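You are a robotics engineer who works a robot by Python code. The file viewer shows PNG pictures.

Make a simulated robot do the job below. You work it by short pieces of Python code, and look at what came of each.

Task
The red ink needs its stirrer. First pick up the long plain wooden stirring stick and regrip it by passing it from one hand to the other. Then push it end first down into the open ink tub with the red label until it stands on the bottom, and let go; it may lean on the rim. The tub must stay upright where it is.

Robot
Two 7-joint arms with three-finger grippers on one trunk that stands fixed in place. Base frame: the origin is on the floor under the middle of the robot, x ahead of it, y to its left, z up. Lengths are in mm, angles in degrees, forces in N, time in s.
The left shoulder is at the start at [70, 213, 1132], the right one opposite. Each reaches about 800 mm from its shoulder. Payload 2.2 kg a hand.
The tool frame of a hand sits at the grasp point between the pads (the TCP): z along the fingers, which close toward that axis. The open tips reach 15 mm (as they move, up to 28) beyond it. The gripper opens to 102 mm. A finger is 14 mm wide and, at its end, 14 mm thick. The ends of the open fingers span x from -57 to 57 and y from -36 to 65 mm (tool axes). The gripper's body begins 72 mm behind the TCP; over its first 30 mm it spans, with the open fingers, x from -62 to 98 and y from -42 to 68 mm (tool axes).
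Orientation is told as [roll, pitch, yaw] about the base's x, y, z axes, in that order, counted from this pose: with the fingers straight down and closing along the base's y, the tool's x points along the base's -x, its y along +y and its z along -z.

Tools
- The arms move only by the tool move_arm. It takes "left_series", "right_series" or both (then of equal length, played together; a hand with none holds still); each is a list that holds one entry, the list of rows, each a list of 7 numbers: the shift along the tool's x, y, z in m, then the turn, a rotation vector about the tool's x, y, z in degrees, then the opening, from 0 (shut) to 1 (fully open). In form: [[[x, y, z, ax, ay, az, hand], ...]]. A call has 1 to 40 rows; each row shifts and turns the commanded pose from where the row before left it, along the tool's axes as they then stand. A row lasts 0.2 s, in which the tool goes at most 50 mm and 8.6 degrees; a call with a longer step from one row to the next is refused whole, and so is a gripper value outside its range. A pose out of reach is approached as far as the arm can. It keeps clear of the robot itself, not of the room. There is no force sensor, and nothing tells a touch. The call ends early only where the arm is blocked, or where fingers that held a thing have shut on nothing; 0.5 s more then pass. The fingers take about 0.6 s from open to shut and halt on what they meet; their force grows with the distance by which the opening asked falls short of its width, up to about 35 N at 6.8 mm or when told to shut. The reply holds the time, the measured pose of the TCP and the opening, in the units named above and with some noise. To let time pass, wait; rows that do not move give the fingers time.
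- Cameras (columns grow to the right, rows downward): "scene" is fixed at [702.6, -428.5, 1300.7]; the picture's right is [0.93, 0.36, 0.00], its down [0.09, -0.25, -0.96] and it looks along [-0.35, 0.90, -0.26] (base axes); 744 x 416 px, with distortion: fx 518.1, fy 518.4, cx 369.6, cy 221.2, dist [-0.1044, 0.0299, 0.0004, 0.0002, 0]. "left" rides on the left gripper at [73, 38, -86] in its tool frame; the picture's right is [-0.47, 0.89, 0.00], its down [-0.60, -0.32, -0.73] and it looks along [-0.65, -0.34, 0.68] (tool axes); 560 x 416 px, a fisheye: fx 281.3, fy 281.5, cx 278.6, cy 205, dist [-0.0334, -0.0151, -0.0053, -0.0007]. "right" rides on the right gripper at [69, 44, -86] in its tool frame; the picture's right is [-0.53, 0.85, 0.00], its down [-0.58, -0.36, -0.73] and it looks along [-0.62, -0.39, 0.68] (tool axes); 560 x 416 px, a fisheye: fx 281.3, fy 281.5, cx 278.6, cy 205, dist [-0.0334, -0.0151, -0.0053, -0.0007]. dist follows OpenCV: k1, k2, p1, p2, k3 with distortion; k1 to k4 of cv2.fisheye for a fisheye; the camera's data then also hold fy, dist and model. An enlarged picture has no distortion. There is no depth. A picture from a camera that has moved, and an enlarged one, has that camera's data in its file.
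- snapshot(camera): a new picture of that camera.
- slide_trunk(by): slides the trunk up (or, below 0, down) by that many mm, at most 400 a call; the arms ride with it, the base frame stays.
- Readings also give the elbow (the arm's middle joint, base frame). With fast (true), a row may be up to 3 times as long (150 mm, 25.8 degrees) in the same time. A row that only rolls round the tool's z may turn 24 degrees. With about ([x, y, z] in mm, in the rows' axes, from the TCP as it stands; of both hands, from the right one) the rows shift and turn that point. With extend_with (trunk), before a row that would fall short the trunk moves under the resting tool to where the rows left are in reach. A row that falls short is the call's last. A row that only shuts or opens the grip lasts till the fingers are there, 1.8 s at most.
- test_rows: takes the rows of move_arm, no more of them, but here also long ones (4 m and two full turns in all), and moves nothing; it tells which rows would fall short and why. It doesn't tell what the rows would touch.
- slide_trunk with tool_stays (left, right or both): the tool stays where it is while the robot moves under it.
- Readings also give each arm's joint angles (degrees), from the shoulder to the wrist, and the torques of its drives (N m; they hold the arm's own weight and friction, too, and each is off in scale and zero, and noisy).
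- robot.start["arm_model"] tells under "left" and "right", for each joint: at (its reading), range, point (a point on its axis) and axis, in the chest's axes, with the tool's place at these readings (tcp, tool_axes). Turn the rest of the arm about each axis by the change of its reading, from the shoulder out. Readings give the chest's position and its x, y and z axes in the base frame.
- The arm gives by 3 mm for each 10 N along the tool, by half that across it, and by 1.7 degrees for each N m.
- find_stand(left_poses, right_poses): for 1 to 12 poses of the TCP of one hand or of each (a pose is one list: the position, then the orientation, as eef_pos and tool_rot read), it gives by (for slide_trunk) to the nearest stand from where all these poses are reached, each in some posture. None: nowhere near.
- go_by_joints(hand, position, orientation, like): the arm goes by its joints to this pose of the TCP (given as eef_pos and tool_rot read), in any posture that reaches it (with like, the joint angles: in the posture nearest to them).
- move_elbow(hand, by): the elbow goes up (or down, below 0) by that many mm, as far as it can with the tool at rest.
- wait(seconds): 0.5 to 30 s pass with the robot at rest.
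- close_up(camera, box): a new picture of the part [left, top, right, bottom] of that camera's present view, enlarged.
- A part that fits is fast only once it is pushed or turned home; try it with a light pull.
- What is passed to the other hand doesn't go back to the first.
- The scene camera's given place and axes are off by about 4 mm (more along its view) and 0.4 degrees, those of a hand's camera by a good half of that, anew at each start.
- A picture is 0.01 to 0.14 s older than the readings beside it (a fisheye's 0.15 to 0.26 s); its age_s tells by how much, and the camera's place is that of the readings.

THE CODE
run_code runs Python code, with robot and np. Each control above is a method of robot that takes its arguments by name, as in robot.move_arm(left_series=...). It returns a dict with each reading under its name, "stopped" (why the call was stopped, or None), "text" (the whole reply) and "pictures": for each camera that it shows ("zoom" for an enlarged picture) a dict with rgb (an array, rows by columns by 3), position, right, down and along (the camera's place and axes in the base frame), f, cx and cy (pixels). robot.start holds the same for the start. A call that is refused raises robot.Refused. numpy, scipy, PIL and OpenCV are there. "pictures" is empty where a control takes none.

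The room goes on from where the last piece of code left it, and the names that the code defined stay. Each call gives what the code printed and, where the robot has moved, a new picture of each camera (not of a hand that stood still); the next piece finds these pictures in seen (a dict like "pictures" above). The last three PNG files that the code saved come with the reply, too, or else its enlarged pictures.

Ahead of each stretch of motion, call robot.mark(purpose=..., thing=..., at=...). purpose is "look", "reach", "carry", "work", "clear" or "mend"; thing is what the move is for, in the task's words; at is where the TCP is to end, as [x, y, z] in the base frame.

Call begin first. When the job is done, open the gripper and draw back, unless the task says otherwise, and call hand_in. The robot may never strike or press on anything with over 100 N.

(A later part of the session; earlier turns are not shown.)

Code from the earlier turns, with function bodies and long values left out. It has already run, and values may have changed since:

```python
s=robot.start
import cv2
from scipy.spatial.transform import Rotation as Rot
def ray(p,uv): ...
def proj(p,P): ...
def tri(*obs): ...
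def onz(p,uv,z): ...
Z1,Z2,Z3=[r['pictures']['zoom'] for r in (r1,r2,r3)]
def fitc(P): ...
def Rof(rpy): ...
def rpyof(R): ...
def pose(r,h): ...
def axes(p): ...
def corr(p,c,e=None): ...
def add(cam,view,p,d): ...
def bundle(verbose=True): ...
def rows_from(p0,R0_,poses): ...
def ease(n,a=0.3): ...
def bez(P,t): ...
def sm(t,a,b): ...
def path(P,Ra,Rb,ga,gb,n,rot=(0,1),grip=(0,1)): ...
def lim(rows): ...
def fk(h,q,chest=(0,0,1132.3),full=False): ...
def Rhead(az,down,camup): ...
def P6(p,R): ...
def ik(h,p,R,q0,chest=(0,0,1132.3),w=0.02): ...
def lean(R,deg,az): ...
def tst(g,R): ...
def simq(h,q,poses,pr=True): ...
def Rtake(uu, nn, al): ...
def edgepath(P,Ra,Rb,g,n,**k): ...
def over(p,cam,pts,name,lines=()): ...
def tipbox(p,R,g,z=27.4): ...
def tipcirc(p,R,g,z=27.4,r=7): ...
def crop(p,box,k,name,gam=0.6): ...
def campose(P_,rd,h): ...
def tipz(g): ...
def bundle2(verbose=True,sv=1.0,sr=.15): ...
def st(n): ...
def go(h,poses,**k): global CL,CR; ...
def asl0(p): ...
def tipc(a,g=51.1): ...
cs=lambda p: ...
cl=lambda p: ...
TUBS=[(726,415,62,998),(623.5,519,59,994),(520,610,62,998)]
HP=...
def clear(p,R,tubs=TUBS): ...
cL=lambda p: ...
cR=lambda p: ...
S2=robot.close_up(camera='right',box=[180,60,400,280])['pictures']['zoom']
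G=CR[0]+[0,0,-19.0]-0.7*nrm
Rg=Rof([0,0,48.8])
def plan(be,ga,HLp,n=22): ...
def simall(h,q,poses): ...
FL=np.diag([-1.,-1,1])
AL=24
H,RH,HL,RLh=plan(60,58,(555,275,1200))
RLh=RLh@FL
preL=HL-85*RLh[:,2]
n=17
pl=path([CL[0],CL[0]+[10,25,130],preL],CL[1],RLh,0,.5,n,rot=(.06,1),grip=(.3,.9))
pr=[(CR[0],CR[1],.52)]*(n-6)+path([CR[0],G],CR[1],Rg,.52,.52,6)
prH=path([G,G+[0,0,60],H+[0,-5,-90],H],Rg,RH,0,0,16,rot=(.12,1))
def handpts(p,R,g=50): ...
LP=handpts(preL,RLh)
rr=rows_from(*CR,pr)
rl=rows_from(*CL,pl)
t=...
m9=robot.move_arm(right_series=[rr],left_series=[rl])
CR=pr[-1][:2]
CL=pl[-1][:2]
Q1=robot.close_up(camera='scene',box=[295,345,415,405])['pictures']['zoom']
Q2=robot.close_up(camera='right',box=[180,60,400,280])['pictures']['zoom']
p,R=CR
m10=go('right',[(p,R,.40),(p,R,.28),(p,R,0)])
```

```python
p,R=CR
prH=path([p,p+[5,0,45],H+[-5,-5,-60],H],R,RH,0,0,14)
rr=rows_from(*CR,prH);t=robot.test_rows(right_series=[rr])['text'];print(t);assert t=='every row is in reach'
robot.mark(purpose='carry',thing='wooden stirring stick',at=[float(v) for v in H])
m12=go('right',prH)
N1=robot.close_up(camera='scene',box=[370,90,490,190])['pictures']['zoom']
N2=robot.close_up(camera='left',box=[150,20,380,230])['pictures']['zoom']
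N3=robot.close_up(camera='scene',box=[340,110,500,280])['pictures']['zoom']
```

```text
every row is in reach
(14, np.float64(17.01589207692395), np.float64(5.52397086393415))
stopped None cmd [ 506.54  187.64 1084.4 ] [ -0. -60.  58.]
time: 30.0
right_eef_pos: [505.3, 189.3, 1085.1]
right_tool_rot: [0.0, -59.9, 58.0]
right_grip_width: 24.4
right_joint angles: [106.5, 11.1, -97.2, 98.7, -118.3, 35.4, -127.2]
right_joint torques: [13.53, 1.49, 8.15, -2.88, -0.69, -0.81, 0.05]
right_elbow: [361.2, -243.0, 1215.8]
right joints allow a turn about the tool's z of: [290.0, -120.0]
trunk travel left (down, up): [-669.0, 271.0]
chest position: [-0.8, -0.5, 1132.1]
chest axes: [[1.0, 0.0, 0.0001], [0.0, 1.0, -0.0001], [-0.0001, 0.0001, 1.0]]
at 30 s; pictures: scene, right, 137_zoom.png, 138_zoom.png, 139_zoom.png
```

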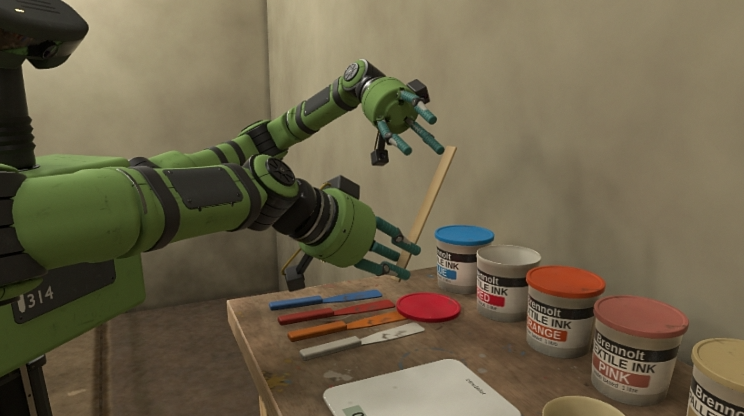

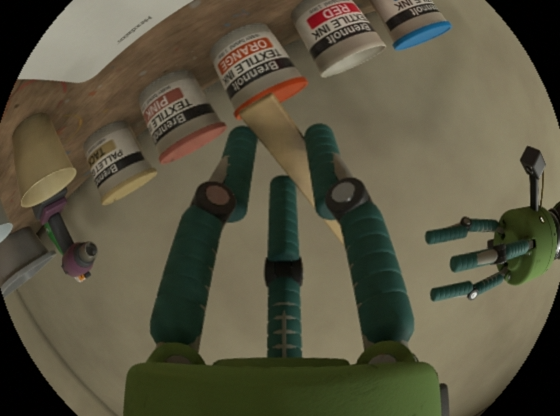

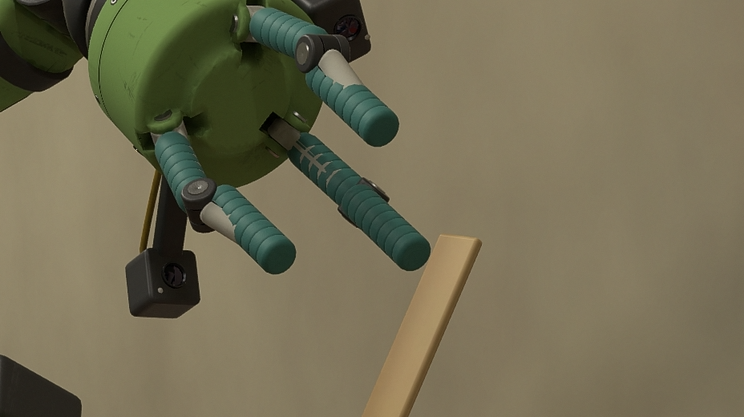

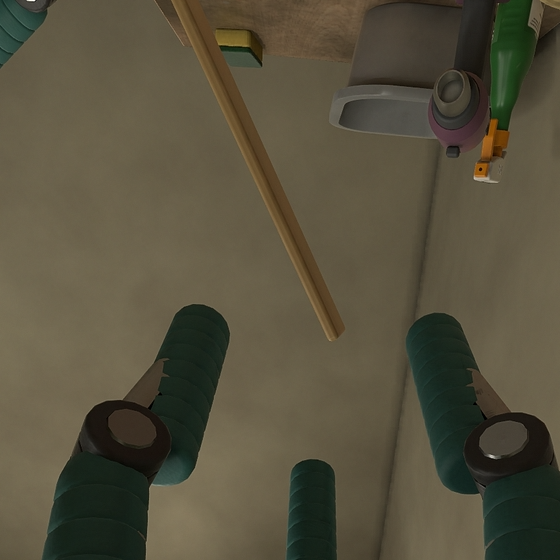

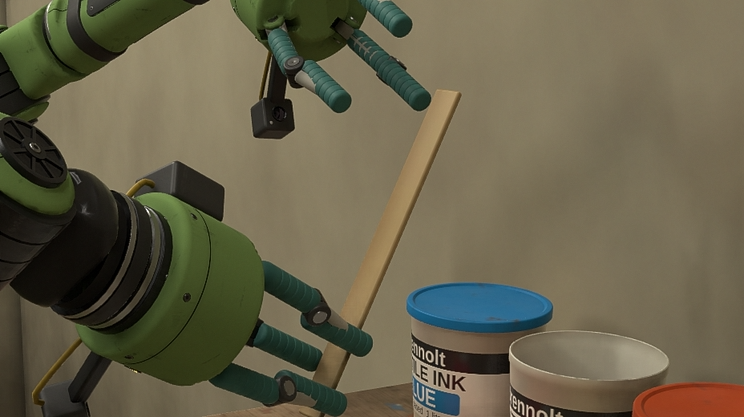

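```python
top=tri((cs(N1),(461,238)),(cL(N2),(337,334)))
pl_,Rl_=pose(m12,'left');pr_,Rr_=pose(m12,'right')
tc=[]
for a,v1,v2 in ((210,(381,129),(313,471)),(330,(279,257),(203,327)),(90,(412,253),(434,335))):
    f=tri((cs(N1),v1),(cL(N2),v2));tc.append(f[0]-Rl_@tipc(a,49.2));print(a,f,tc[-1])
tcp=np.mean(tc,0);print('left tcp',tcp,pl_,CL[0])
print('top',top,'model',pr_+Rr_@np.array([-171,5,24.5]))
low=pr_+Rr_@np.array([0,5,24.5])
def plane(p,a,b):
    o,d1=ray(p,a);_,d2=ray(p,b);n=np.cross(d1,d2);return n/np.linalg.norm(n)
sd=np.cross(plane(cs(N3),(449,92),(352,316)),plane(cL(N2),(337,334),(186,0)));sd/=np.linalg.norm(sd);sd*=np.sign(sd[2])
sd2=(top[0]-low)/np.linalg.norm(top[0]-low)
print('dir in left',Rl_.T@sd*100,Rl_.T@sd2*100,Rl_.T@(-Rr_[:,0])*100)
print('top in left',Rl_.T@(top[0]-tcp),'grip pt',Rl_.T@(top[0]-22*sd2-tcp))
```

```text
210 (array([ 523.38,  307.21, 1250.08]), [0.8, 0.8]) [ 496.24  332.22 1229.4 ]
330 (array([ 488.39,  302.69, 1205.24]), [0.1, 0.1]) [ 494.23  337.23 1228.97]
90 (array([ 528.21,  338.51, 1204.09]), [0.2, 0.2]) [ 495.19  332.6  1229.87]
left tcp [ 495.22  334.02 1229.41] [ 498.7  329.9 1229.3] [ 498.31  330.81 1229.94]
top (array([ 557.49,  283.43, 1216.29]), [0.9, 0.9]) model [ 557.74  282.65 1220.75]
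dir in left [-91.15   0.95 -41.12] [-91.11   1.89 -41.17] [-91.28   0.28 -40.84]
top in left [-17.62  -1.94  79.34] grip pt [ 2.42 -2.36 88.4 ]
at 30 s; pictures: none, as the robot has not moved
```

```python
p,R=CL
tg=p+R@np.array([3,-5,82.]);R2_=R@Rot.from_euler('z',-0.7,degrees=True).as_matrix()
pl=path([p,p+R@np.array([3,-5,35.]),tg],R,R2_,.5,.4,7,grip=(.5,1))
t=robot.test_rows(left_series=[rows_from(*CL,pl)])['text'];print(t);assert t=='every row is in reach'
robot.mark(purpose='reach',thing='wooden stirring stick',at=[float(v) for v in tg])
m13=go('left',pl)
N4=robot.close_up(camera='scene',box=[395,110,505,200])['pictures']['zoom']
N5=robot.close_up(camera='left',box=[170,40,380,250])['pictures']['zoom']
```

```text
every row is in reach
(7, np.float64(15.619751533437212), np.float64(0.12652233973430713))
stopped None cmd [ 548.94  272.78 1201.18] [-55.35 -51.72  16.97]
time: 31.8
left_eef_pos: [549.1, 272.9, 1201.0]
left_tool_rot: [-55.6, -51.6, 17.0]
left_grip_width: 40.0
left_joint angles: [-33.8, 107.3, 49.6, 99.9, 140.5, -38.3, -2.2]
left_joint torques: [10.17, 8.86, 8.33, -1.98, 0.53, 1.13, -0.04]
left_elbow: [144.3, 496.3, 1213.6]
left joints allow a turn about the tool's z of: [180.0, -190.0]
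trunk travel left (down, up): [-669.0, 271.0]
chest position: [-0.5, -0.6, 1132.1]
chest axes: [[1.0, 0.0, -0.0002], [0.0, 1.0, 0.0], [0.0002, 0.0, 1.0]]
at 32 s; pictures: scene, left, 143_zoom.png, 144_zoom.png
```

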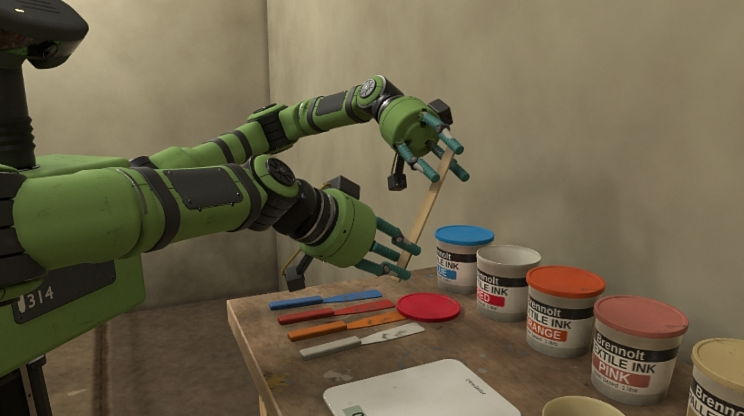

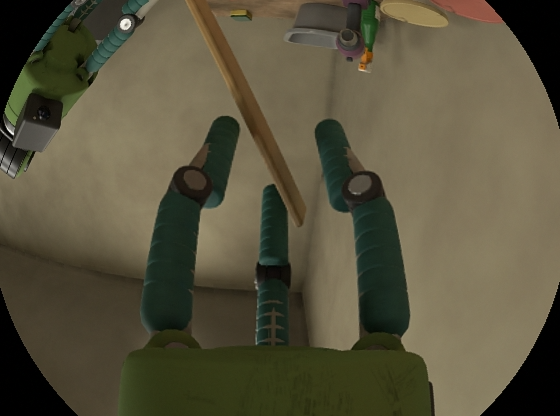

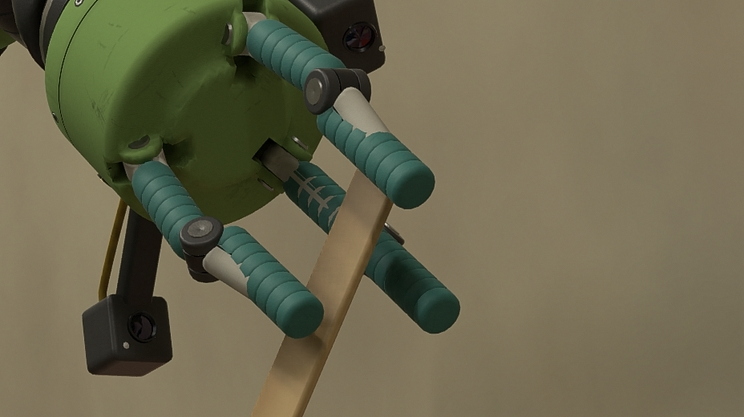

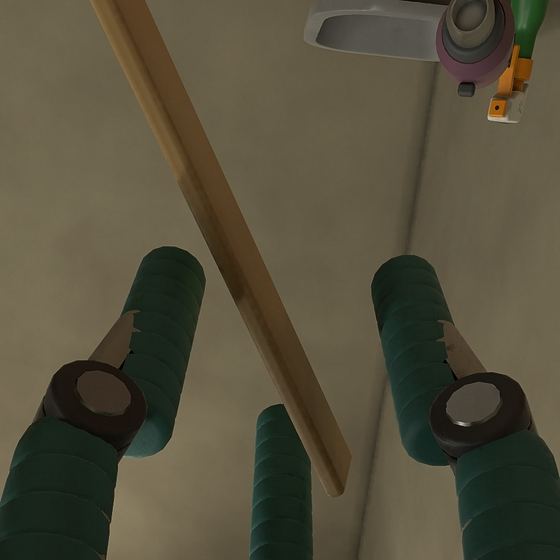

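```python
pl_,Rl_=pose(m13,'left')
top2=tri((cs(N1),(461,238)),(cL(N5),(341,475)))
tc=[]
for a,v1,v2 in ((210,(413,190),(283,419)),(330,(303,319),(172,274)),(90,(439,313),(404,282))):
    f=tri((cs(N4),v1),(cL(N5),v2));tc.append(f[0]-Rl_@tipc(a,40));print(a,f,Rl_.T@(tc[-1]-pl_))
tcp=np.mean(tc,0)
print(top2,'top in left',Rl_.T@(top2[0]-tcp),Rl_.T@(top2[0]-pl_),'grip pt',Rl_.T@(top2[0]-22*sd2-tcp),Rl_.T@(top2[0]-22*sd2-pl_))
```

```text
210 (array([ 574.07,  250.66, 1216.5 ]), [0.0, 0.0]) [ 1.13  1.05 -1.38]
330 (array([ 544.97,  243.22, 1179.12]), [0.6, 0.6]) [ 0.91  1.59 -2.69]
90 (array([ 578.61,  276.24, 1177.24]), [0.3, 0.3]) [ 0.49  0.19 -1.45]
(array([ 558.95,  280.46, 1216.13]), [1.7, 1.7]) top in left [-19.92   1.28  -1.91] [-19.08   2.22  -3.75] grip pt [0.13 1.2  7.13] [0.98 2.15 5.29]
at 32 s; pictures: none, as the robot has not moved
```

```python
p,R=CL;tg=p+R@np.array([0.5,-1.0,1.5])
robot.mark(purpose='reach',thing='wooden stirring stick',at=[float(v) for v in tg])
m14=go('left',[(tg,R,.28),(tg,R,.16),(tg,R,0)]);print(m14['right_grip_width'],m14['right_joint torques'])
N6=robot.close_up(camera='scene',box=[395,110,505,200])['pictures']['zoom']
N7=robot.close_up(camera='left',box=[170,40,380,250])['pictures']['zoom']
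```

```text
(3, np.float64(1.8708286933869895), np.float64(0.0))
stopped None cmd [ 549.2   270.97 1200.77] [-55.35 -51.72  16.97]
time: 32.8
left_eef_pos: [549.4, 269.0, 1201.8]
left_tool_rot: [-55.4, -51.8, 16.9]
left_grip_width: 5.1
left_joint angles: [-33.6, 107.5, 49.4, 100.3, 140.1, -37.9, -1.7]
left_joint torques: [11.2, 8.92, 8.14, -1.68, 0.6, 1.0, 0.11]
left_elbow: [148.1, 494.7, 1216.0]
left joints allow a turn about the tool's z of: [180.0, -190.0]
trunk travel left (down, up): [-669.0, 271.0]
chest position: [-0.7, -0.6, 1132.1]
chest axes: [[1.0, 0.0, 0.0], [0.0, 1.0, 0.0], [0.0, 0.0, 1.0]]
24.4 [13.51, 1.21, 7.87, -3.06, -0.62, -0.87, 0.06]
at 33 s; pictures: scene, left, 147_zoom.png, 148_zoom.png
```

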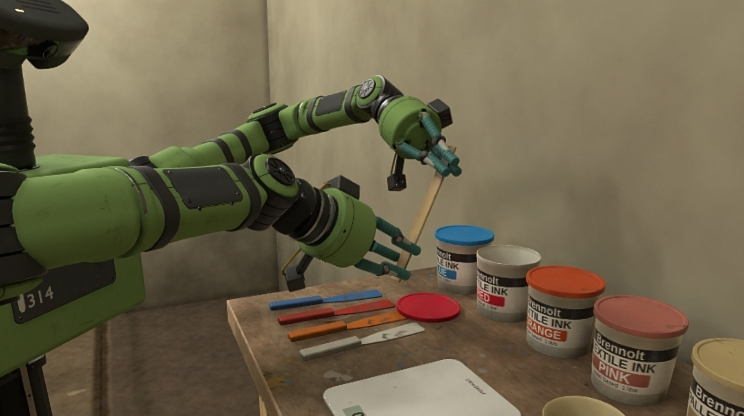

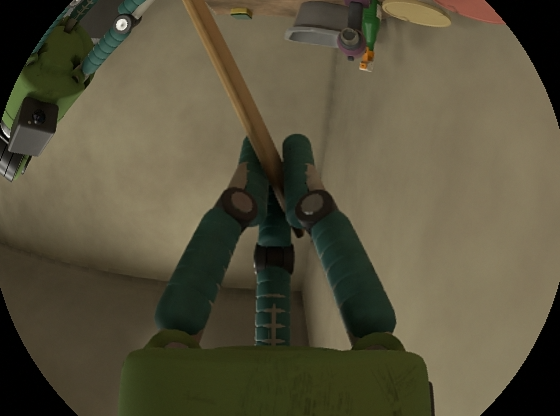

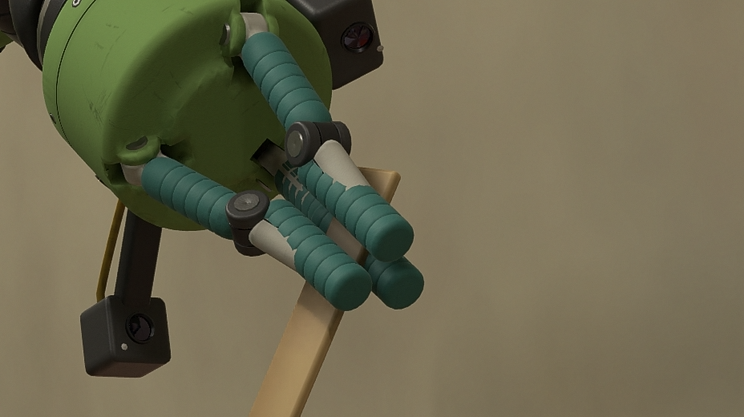

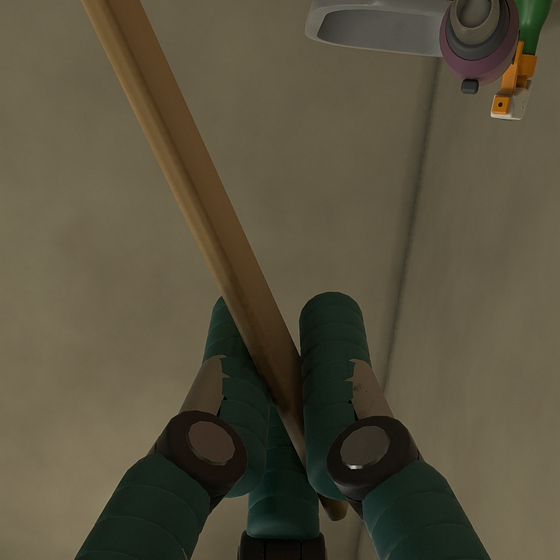

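```python
p,R=CR
back=np.array([440,90,1170.]);Rb=lean(Rof([0,0,66]),42,60)
pr=[(p,R,.55)]+path([p,p-60*R[:,2],back],R,Rb,.55,1,8,rot=(.2,1),grip=(.1,.9))
t=robot.test_rows(right_series=[rows_from(*CR,pr)])['text'];print(t);assert t=='every row is in reach'
print(simall('right',m14['right_joint angles'],pr)[-1])
LP=handpts(*CL,5);print([round(np.linalg.norm(handpts(a,b,g*100)[:,None]-LP[None],axis=2).min()) for a,b,g in pr])
robot.mark(purpose='clear',thing='wooden stirring stick',at=[float(v) for v in back])
m15=go('right',pr);print(m15['left_grip_width'],m15['left_eef_pos'],m15['left_tool_rot'])
N8=robot.close_up(camera='scene',box=[380,130,480,295])['pictures']['zoom']
N9=robot.close_up(camera='left',box=[140,0,340,250])['pictures']['zoom']
N10=robot.close_up(camera='right',box=[200,70,400,320])['pictures']['zoom']
```

```text
every row is in reach
[ 120.79   23.01  -87.03  104.78  -77.44   58.73 -157.3     0.    317.41 -304.73 1281.4 ]
[100, 99, 98, 98, 102, 110, 122, 134, 140]
(9, np.float64(25.16525432452399), np.float64(3.858274675393989))
stopped None cmd [ 440.   90. 1170.] [ -5.38 -41.72  68.05]
time: 35.5
right_eef_pos: [438.5, 90.3, 1170.5]
right_tool_rot: [-5.5, -41.9, 68.1]
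right_grip_width: 100.1
right_joint angles: [123.3, 23.1, -89.6, 104.8, -75.5, 56.5, -157.8]
right_joint torques: [11.95, 0.91, 6.92, -4.71, -0.34, -0.69, 0.03]
right_elbow: [312.8, -304.7, 1288.7]
right joints allow a turn about the tool's z of: [360.0, -10.0]
trunk travel left (down, up): [-669.0, 271.0]
chest position: [0.1, 0.3, 1130.7]
chest axes: [[1.0, 0.0, 0.0], [0.0, 1.0, -0.0001], [0.0, 0.0001, 1.0]]
5.1 [549.2, 269.0, 1201.9] [-55.7, -51.6, 17.1]
at 36 s; pictures: scene, right, 152_zoom.png, 153_zoom.png, 154_zoom.png
```

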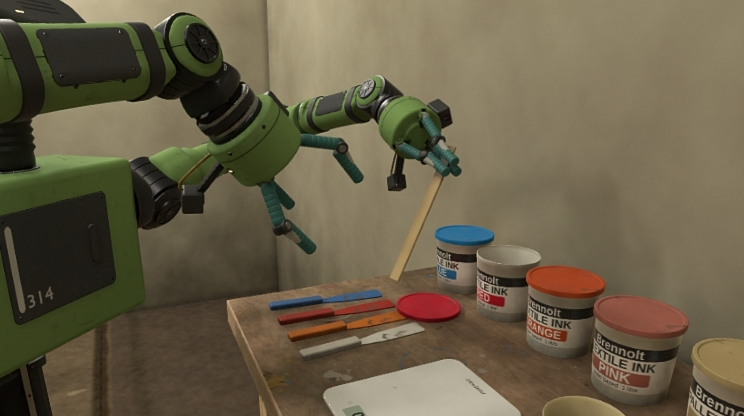

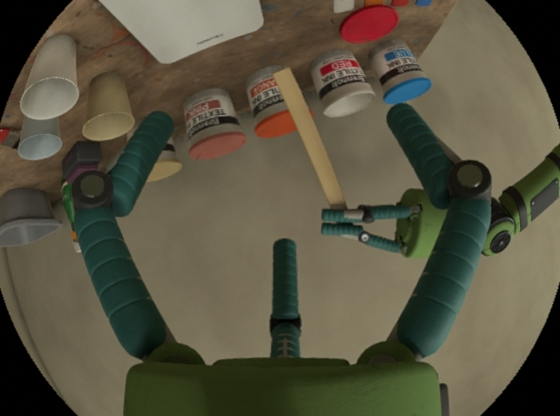

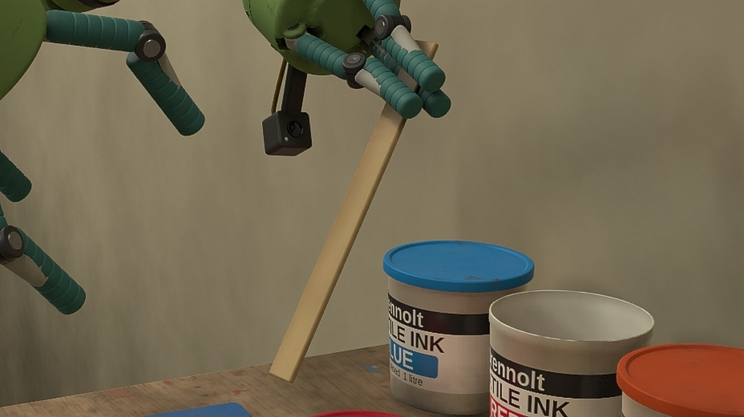

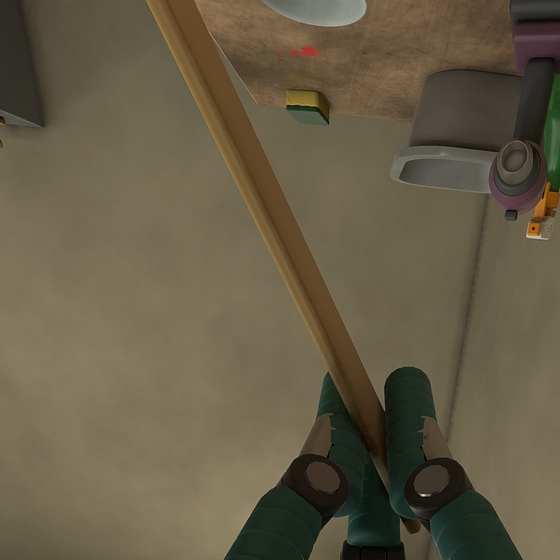

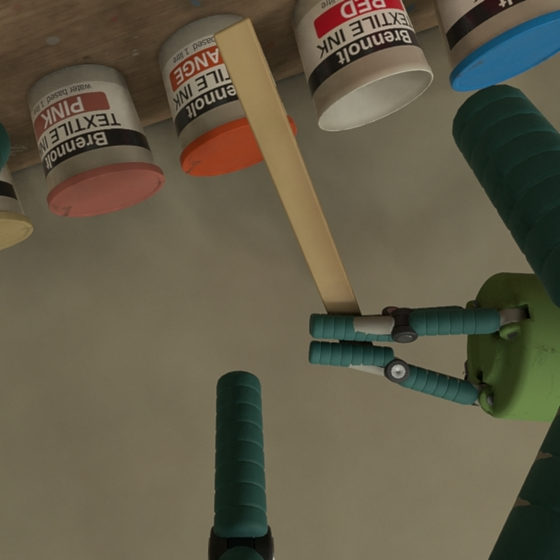

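```python
pl_,Rl_=pose(m15,'left')
tip=tri((cs(N8),(281,377)),(cR(N10),(232,27)));TIP=Rl_.T@(tip[0]-pl_);print(tip,TIP)
TOPL=np.array([-19.5,2.5,-4.]);dn=(TIP-TOPL);print(np.linalg.norm(dn));dn/=np.linalg.norm(dn);print(dn*100)
print('rim by right',fitc([onz(cR(N10),v,994) for v in [(318,125),(335,131),(370,123),(410,101),(433,75),(415,69),(380,77),(340,99)]]))
TIP=TOPL+200*dn
RT0=Rhead(5,24,False)
v=RT0@dn;ax=np.cross(v,[0,0,-1]);RT=Rot.from_rotvec(ax/np.linalg.norm(ax)*np.arcsin(np.linalg.norm(ax))).as_matrix()@RT0
TC=np.array([623.5,519.,994.])
above=TC+[0,0,15]-RT@TIP;final=np.array([623.5,519,881.5])-RT@TIP
p,R=CL
pl=path([p,p+[20,110,10],above+[0,0,45],above],R,RT,0,0,14,rot=(0,.85))
for a,b,_ in pl: print(a+b@TIP,np.round(clear(a,b)))
print('final',final,clear(final,RT),rpyof(RT))
b=simall('left',m15['left_joint angles'],pl+[(final,RT,0)]);print(b[-2:])
t=robot.test_rows(left_series=[rows_from(*CL,pl+path([above,final],RT,RT,0,0,8))])['text'];print(t);assert t=='every row is in reach'
assert abs(np.linalg.norm(Rl_.T@(tip[0]-pl_)-TOPL)-200)<8
robot.mark(purpose='carry',thing='wooden stirring stick',at=[float(v) for v in above])
m16=go('left',pl)
M1=robot.close_up(camera='scene',box=[430,140,590,330])['pictures']['zoom']
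M2=robot.close_up(camera='right',box=[280,40,420,210])['pictures']['zoom']
```

```text
(array([ 504.25,  194.9 , 1046.27]), [0.7, 0.7]) [162.18   5.47  73.46]
197.5322089228126
[91.98  1.5  39.22]
rim by right (array([619.12, 506.59,  57.37]), np.float64(1.432244094153771))
[ 506.29  203.07 1042.29] [ 205. 1131.]
[ 513.41  222.47 1041.46] [ 198. 1135.]
[ 524.65  252.54 1040.65] [ 190. 1140.]
[ 538.6   289.32 1040.16] [ 183. 1147.]
[ 553.21  327.46 1039.89] [ 180. 1150.]
[ 567.57  364.88 1039.52] [ 174. 1153.]
[ 581.26  400.8  1038.71] [ 170. 1155.]
[ 593.89  434.43 1037.09] [ 169. 1155.]
[ 605.03  464.96 1034.3 ] [ 162. 1153.]
[ 614.3   491.61 1029.98] [ 155. 1149.]
[ 620.8   511.64 1023.98] [ 146. 1142.]
[ 622.87  517.31 1016.97] [ 139. 1135.]
[ 623.46  518.88 1011.23] [ 133. 1129.]
[ 623.5  519.  1009. ] [ 130. 1127.]
final [ 619.79  515.87 1062.03] (np.float64(17.62289136062913), np.float64(999.7552580833869)) [ -2.2  -66.89   7.01]
[[ -26.64  111.37   32.39   81.58   93.96  -30.65   16.48    0.    147.4   488.54 1232.49]
 [ -42.31  103.75   34.41   88.51   66.31  -18.12   38.08    0.04  146.41  502.39 1181.02]]
every row is in reach
(14, np.float64(31.776486521379667), np.float64(5.0531775603708216))
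stopped None cmd [ 619.79  515.87 1189.53] [ -2.2  -66.89   7.01]
time: 38.8
left_eef_pos: [619.9, 515.5, 1188.6]
left_tool_rot: [-2.7, -66.8, 7.4]
left_grip_width: 5.1
left_joint angles: [-28.1, 110.8, 34.7, 81.5, 93.2, -31.4, 16.6]
left_joint torques: [11.54, 10.99, 7.98, -1.63, -0.21, 1.31, -0.07]
left_elbow: [147.2, 490.7, 1226.4]
left joints allow a turn about the tool's z of: [190.0, -200.0]
trunk travel left (down, up): [-669.0, 271.0]
chest position: [0.1, -0.0, 1131.2]
chest axes: [[1.0, 0.0, 0.0], [0.0, 1.0, 0.0002], [0.0, -0.0002, 1.0]]
at 39 s; pictures: scene, left, 158_zoom.png, 159_zoom.png
```

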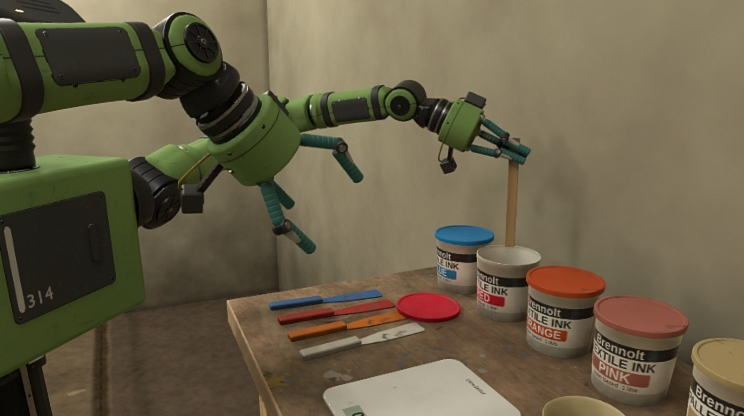

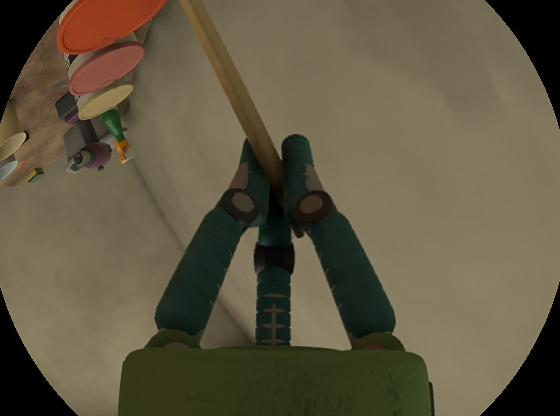

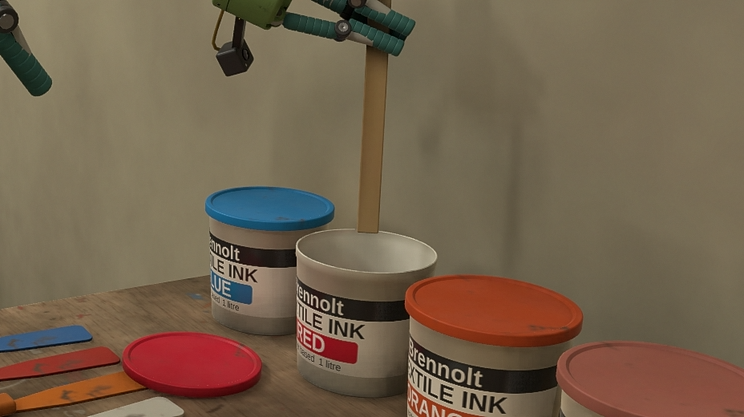

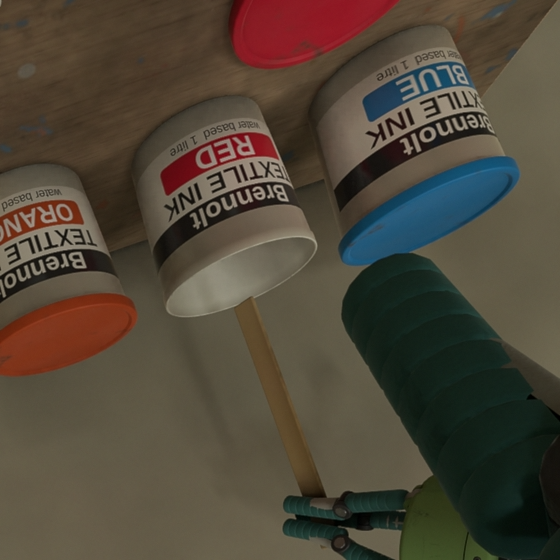

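```python
tp=tri((cs(M1),(368.5,232.5)),(cR(M2),(243,301)));rc=tri((cs(M1),(366.5,251)),(cR(M2),(242,276)));print('tip',tp,'rim centre',rc)
pl_,Rl_=pose(m16,'left');print('model tip',pl_+Rl_@TIP)
bl=fitc([onz(cs(Z2),v,998) for v in [(47,45),(70,26),(130,18),(200,24),(250,38),(269,57),(240,74),(180,81),(120,76),(70,62)]]);print('blue',bl)
TUBS[2]=(*bl[0],998)
for yw in (0,10,15,20):
    R=Rot.from_euler('z',yw,degrees=True).as_matrix()@RT;f=np.array([623.5,519,881.5])-R@TIP
    print(yw,clear(f,R),[round(clear(f,R,[t_])[0]) for t_ in TUBS],ik('left',f,R,np.array(m16['left_joint angles'])))
print([onz(cs(M1),(368.5,232.5),z) for z in (1005,1009,1013)])
```

```text
tip (array([ 625.6 ,  515.03, 1010.37]), [0.4, 0.4]) rim centre (array([624.31, 523.54, 990.22]), [1.0, 1.0])
model tip [ 623.4   517.97 1008.05]
blue (array([521.78, 618.18,  61.66]), np.float64(1.056914941950908))
0 (np.float64(19.504054366865603), np.float64(999.7552580833869)) [145, 52, 20] (array([-43.28, 103.42,  35.78,  88.51,  66.41, -18.5 ,  37.55]), np.float64(0.036869337565742295))
10 (np.float64(19.657297853525495), np.float64(999.7552580833869)) [135, 52, 20] (array([-49.24, 104.29,  43.13,  93.32,  42.48, -30.88,  64.89]), np.float64(0.04456479797131995))
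15 (np.float64(23.366908010370746), np.float64(999.7552580833869)) [130, 52, 23] (array([-50.38, 106.13,  43.76,  94.75,  37.13, -37.06,  73.47]), np.float64(0.042351569010857355))
20 (np.float64(30.39108625444894), np.float64(999.7552580833869)) [124, 52, 30] (array([-51.14, 108.57,  43.67,  95.53,  34.17, -43.11,  80.37]), np.float64(0.03972618043009873))
[array([ 624.08,  533.79, 1005.  ]), array([ 625.15,  520.92, 1009.  ]), array([ 626.22,  508.05, 1013.  ])]
at 39 s; pictures: none, as the robot has not moved
```

```python
p,R=CL;t0=p+R@TIP;RF=Rot.from_euler('z',15,degrees=True).as_matrix()@R
pl=[(a-b@TIP,b,g) for a,b,g in path([t0,t0+[-1.5,0,-120]],R,RF,0,0,11,rot=(0,.6))]
t=robot.test_rows(left_series=[rows_from(*CL,pl)])['text'];print(t);assert t=='every row is in reach'
robot.mark(purpose='work',thing='wooden stirring stick into the open ink tub with the red label',at=[float(v) for v in pl[-1][0]+[0,0,-8]])
m17=go('left',pl)
pl_,Rl_=pose(m17,'left');print('model tip',pl_+Rl_@TIP)
K1=robot.close_up(camera='scene',box=[430,190,570,330])['pictures']['zoom']
K2=robot.close_up(camera='right',box=[290,40,420,180])['pictures']['zoom']
K3=robot.close_up(camera='left',box=[140,0,340,250])['pictures']['zoom']
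```

```text
every row is in reach
(11, np.float64(13.893229812139642), np.float64(2.8941967772375787))
stopped None cmd [ 619.23  515.02 1069.53] [ -2.2  -66.89  22.01]
time: 41.3
left_eef_pos: [620.5, 514.1, 1069.6]
left_tool_rot: [-2.5, -66.9, 21.9]
left_grip_width: 5.1
left_joint angles: [-40.6, 109.1, 31.8, 95.0, 38.1, -34.6, 77.1]
left_joint torques: [11.43, 8.92, 8.19, -1.62, -0.76, 0.36, 0.01]
left_elbow: [161.3, 488.8, 1201.1]
left joints allow a turn about the tool's z of: [340.0, -100.0]
trunk travel left (down, up): [-669.0, 271.0]
chest position: [0.2, 0.3, 1131.2]
chest axes: [[1.0, 0.0, -0.0001], [0.0, 1.0, -0.0001], [0.0001, 0.0001, 1.0]]
model tip [623.46 517.72 889.06]
at 41 s; pictures: scene, left, 163_zoom.png, 164_zoom.png, 165_zoom.png
```

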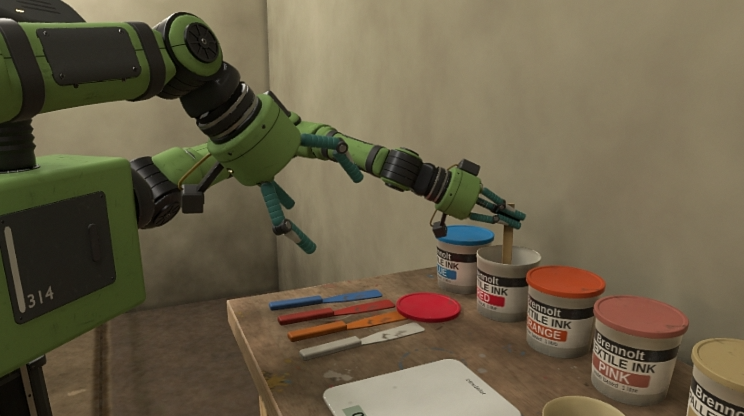

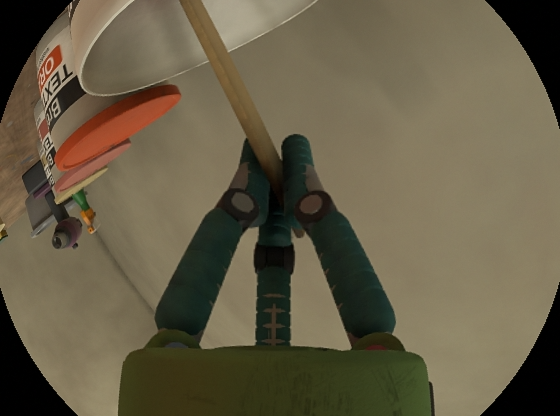

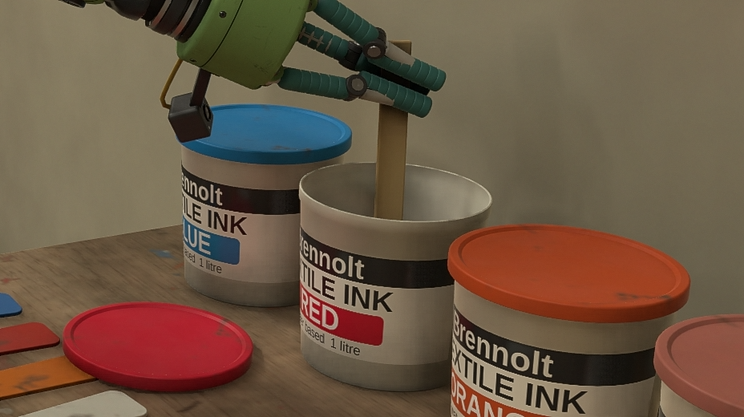

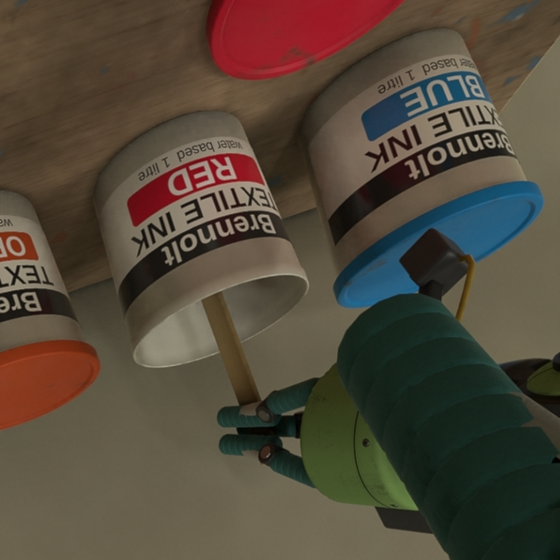

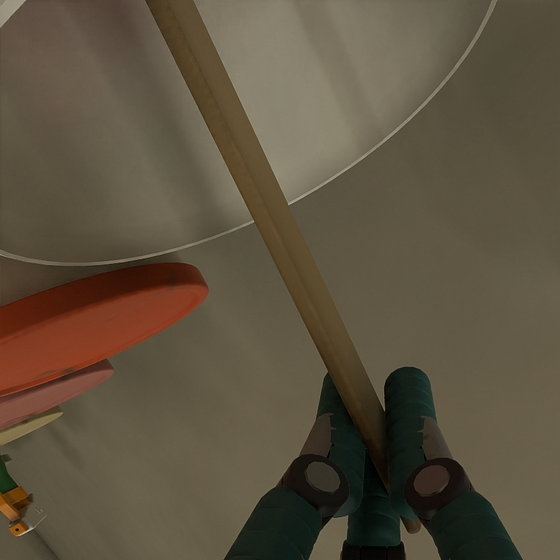

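```python
p,R=CL
pl=path([p,p+[0,0,-11]],R,R,0,0,4)
robot.mark(purpose='work',thing='wooden stirring stick into the open ink tub with the red label',at=[float(v) for v in pl[-1][0]])
m18=go('left',pl)
pl_,Rl_=pose(m18,'left');print('model tip',pl_+Rl_@TIP)
K4=robot.close_up(camera='scene',box=[430,190,570,330])['pictures']['zoom']
K5=robot.close_up(camera='left',box=[140,0,340,250])['pictures']['zoom']
def shift(a,b,box,m=30):
    l,t,r,bt=box;T_=a['rgb'][t:bt,l:r];t0=max(t-m,0);S_=b['rgb'][t0:bt+m,l-m:r+m]
    res=cv2.matchTemplate(S_,T_,cv2.TM_CCOEFF_NORMED);y,x=np.unravel_index(res.argmax(),res.shape);return x-m,y+t0-t,round(float(res.max()),2)
print('hand px',shift(K1,K4,(360,35,450,120)),'tub px',shift(K1,K4,(300,240,440,390)),'px/mm',(proj(K4,[623,519,1060])-proj(K4,[623,519,1070]))/10)
```

```text
(4, np.float64(3.4187791308429505), np.float64(0.0))
stopped None cmd [ 619.23  515.02 1058.53] [ -2.2  -66.89  22.01]
time: 42.6
left_eef_pos: [619.3, 513.4, 1062.9]
left_tool_rot: [-2.2, -67.2, 21.6]
left_grip_width: 5.1
left_joint angles: [-42.4, 108.8, 32.3, 95.3, 35.2, -34.5, 79.6]
left_joint torques: [8.71, 7.68, 6.28, -0.58, -0.19, 0.13, 0.11]
left_elbow: [162.4, 492.5, 1197.7]
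left joints allow a turn about the tool's z of: [340.0, -100.0]
trunk travel left (down, up): [-669.0, 271.0]
chest position: [-0.7, -1.0, 1132.3]
chest axes: [[1.0, 0.0, 0.0007], [0.0, 1.0, 0.0005], [-0.0007, -0.0005, 1.0]]
model tip [623.   517.71 882.39]
hand px (np.int64(-2), np.int64(13), 0.99) tub px (np.int64(0), np.int64(0), 1.0) px/mm [[-0.12  1.56]]
at 43 s; pictures: scene, left, 168_zoom.png, 169_zoom.png
```

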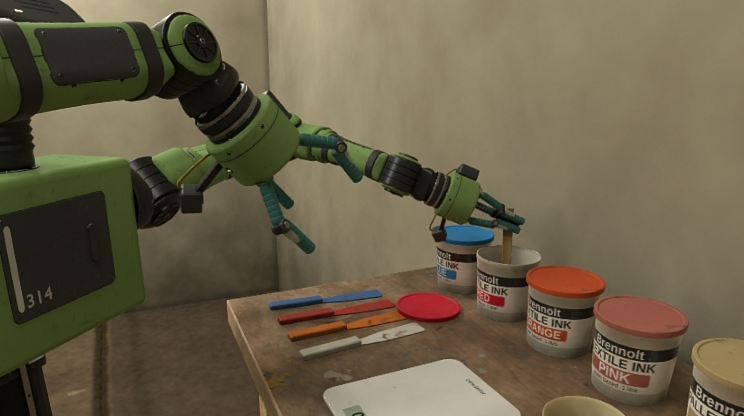

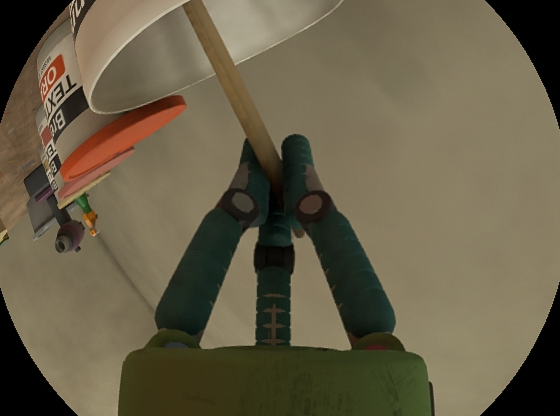

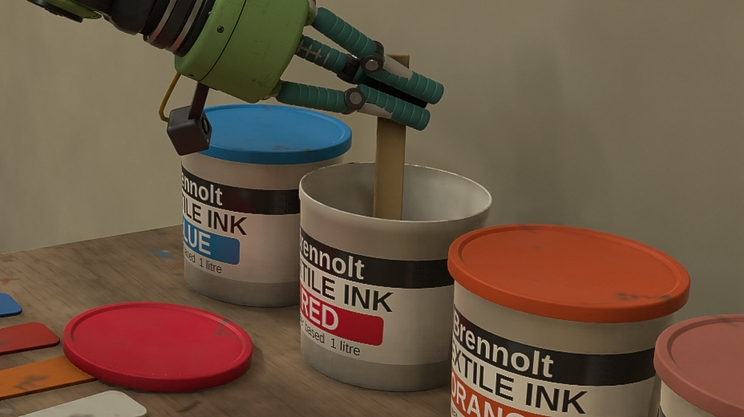

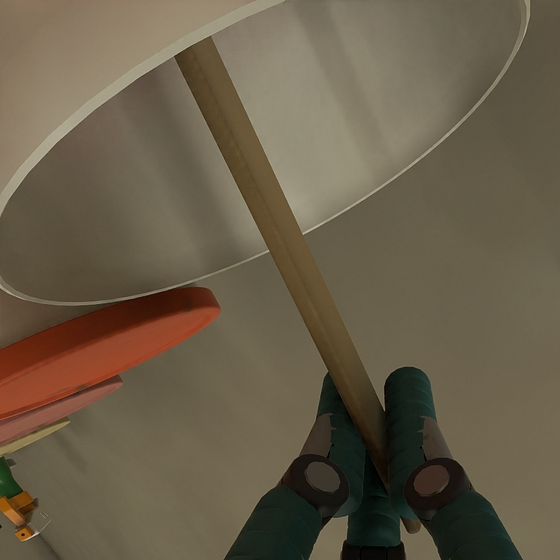

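```python
p,R=CL;p1_=p+[0,0,2.5]
end=p1_-135*R[:,2]+[0,0,45]
pl=[(p1_,R,.2),(p1_,R,.4),(p1_,R,.4)]+path([p1_,p1_-80*R[:,2],end],R,R,.4,1,9,grip=(.35,1))
print([np.round(clear(a,b)[0]) for a,b,_ in pl])
t=robot.test_rows(left_series=[rows_from(*CL,pl)])['text'];print(t);assert t=='every row is in reach'
robot.mark(purpose='clear',thing='wooden stirring stick',at=[float(v) for v in end])
m19=go('left',pl)
K6=robot.close_up(camera='scene',box=[430,190,570,330])['pictures']['zoom']
K7=robot.close_up(camera='right',box=[290,40,420,180])['pictures']['zoom']
print('tub px',shift(K1,K6,(300,240,440,390)))
```

```text
[np.float64(23.0), np.float64(23.0), np.float64(23.0), np.float64(27.0), np.float64(39.0), np.float64(57.0), np.float64(76.0), np.float64(97.0), np.float64(118.0), np.float64(140.0), np.float64(157.0), np.float64(163.0)]
every row is in reach
(12, np.float64(22.686294383224833), np.float64(0.0))
stopped None cmd [ 502.25  473.31 1158.98] [ -2.2  -66.89  22.01]
time: 45.6
left_eef_pos: [503.5, 473.3, 1158.3]
left_tool_rot: [-2.3, -66.9, 21.8]
left_grip_width: 99.4
left_joint angles: [-12.9, 85.1, 39.8, 121.6, 50.6, -69.0, 49.7]
left_joint torques: [7.96, 11.13, 7.42, -0.1, -0.82, 0.74, -0.02]
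left_elbow: [92.1, 514.5, 1117.8]
left joints allow a turn about the tool's z of: [220.0, -120.0]
trunk travel left (down, up): [-669.0, 271.0]
chest position: [0.5, 0.5, 1131.8]
chest axes: [[1.0, 0.0, 0.0], [0.0, 1.0, 0.0], [0.0, 0.0, 1.0]]
tub px (np.int64(0), np.int64(0), 1.0)
at 46 s; pictures: scene, left, 173_zoom.png, 174_zoom.png
```

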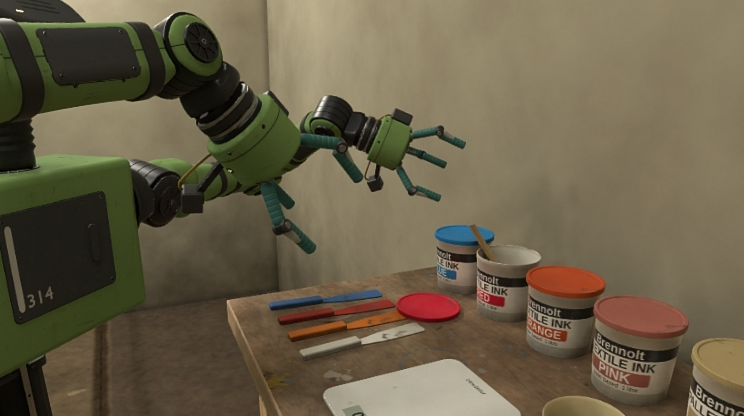

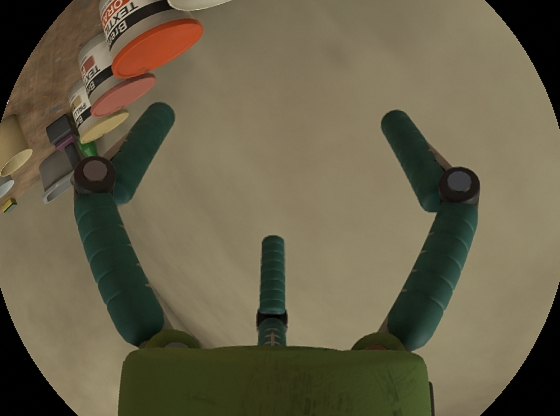

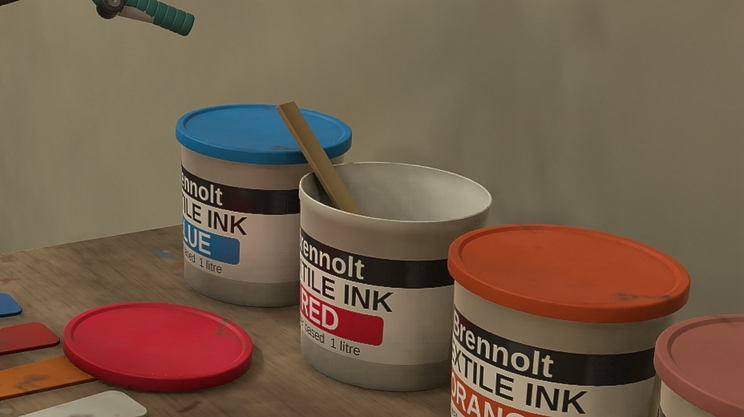

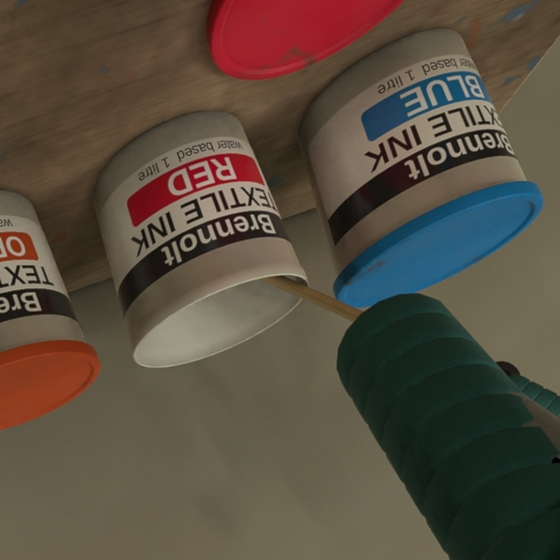

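```python
robot.wait(seconds=1.5)
K8=robot.close_up(camera='scene',box=[430,190,570,330])['pictures']['zoom']
print('stick px',shift(K6,K8,(275,98,330,170)),'tub px',shift(K1,K8,(300,240,440,390)))
n1=plane(cs(K8),(285,103),(349,208));n2=plane(cR(K7),(275,280),(357,315))
d=np.cross(n1,n2);d/=np.linalg.norm(d);d*=np.sign(d[2])
o,r_=ray(cs(K8),(285,103));o2=cR(K7)['position'];topP=o+r_*((o2-o)@n2)/(r_@n2)
print('top',topP,'foot',topP-200*d,'lean',np.degrees(np.arccos(d[2])))
fin=robot.snapshot(camera='scene')['pictures']['scene']
for nm,b in dict(scale=(340,362,500,385),lid=(398,292,460,322),knives=(275,290,390,345),orange=(530,268,600,350),blue=(436,245,470,290),red=(480,270,525,320)).items(): print(nm,shift(s['pictures']['scene'],fin,b,10))
```

```text
stick px (np.int64(0), np.int64(0), 1.0) tub px (np.int64(0), np.int64(0), 1.0)
top [ 547.05  552.11 1035.19] foot [667.32 499.79 884.2 ] lean 40.97829395825501
scale (np.int64(0), np.int64(0), 0.94)
lid (np.int64(0), np.int64(0), 0.99)
knives (np.int64(0), np.int64(0), 0.97)
orange (np.int64(0), np.int64(0), 1.0)
blue (np.int64(0), np.int64(0), 1.0)
red (np.int64(0), np.int64(0), 1.0)
at 47 s; pictures: scene, 177_zoom.png
```

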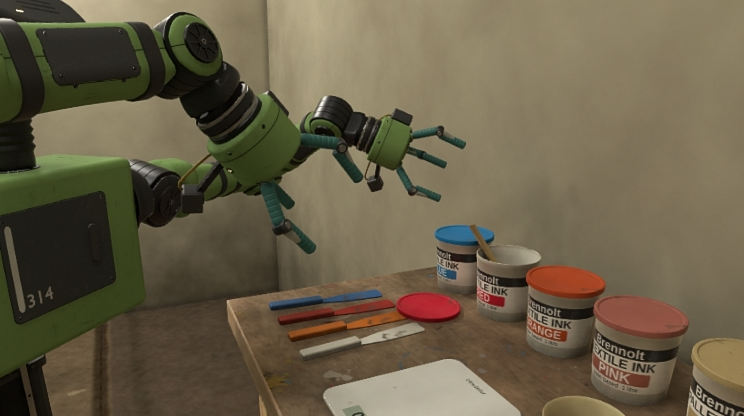

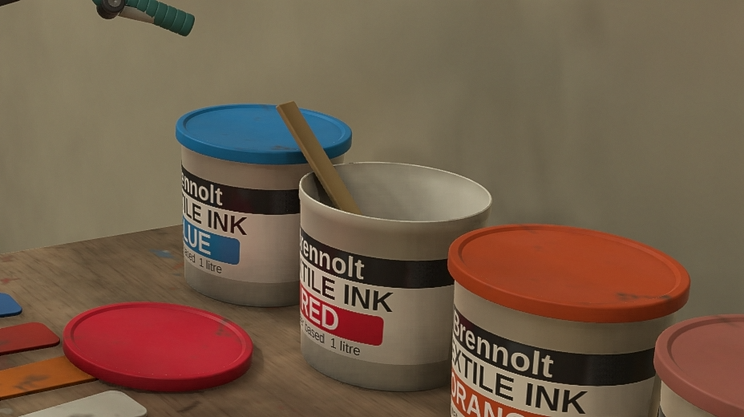

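Request:
hand_in()

```text
Handed in.
```

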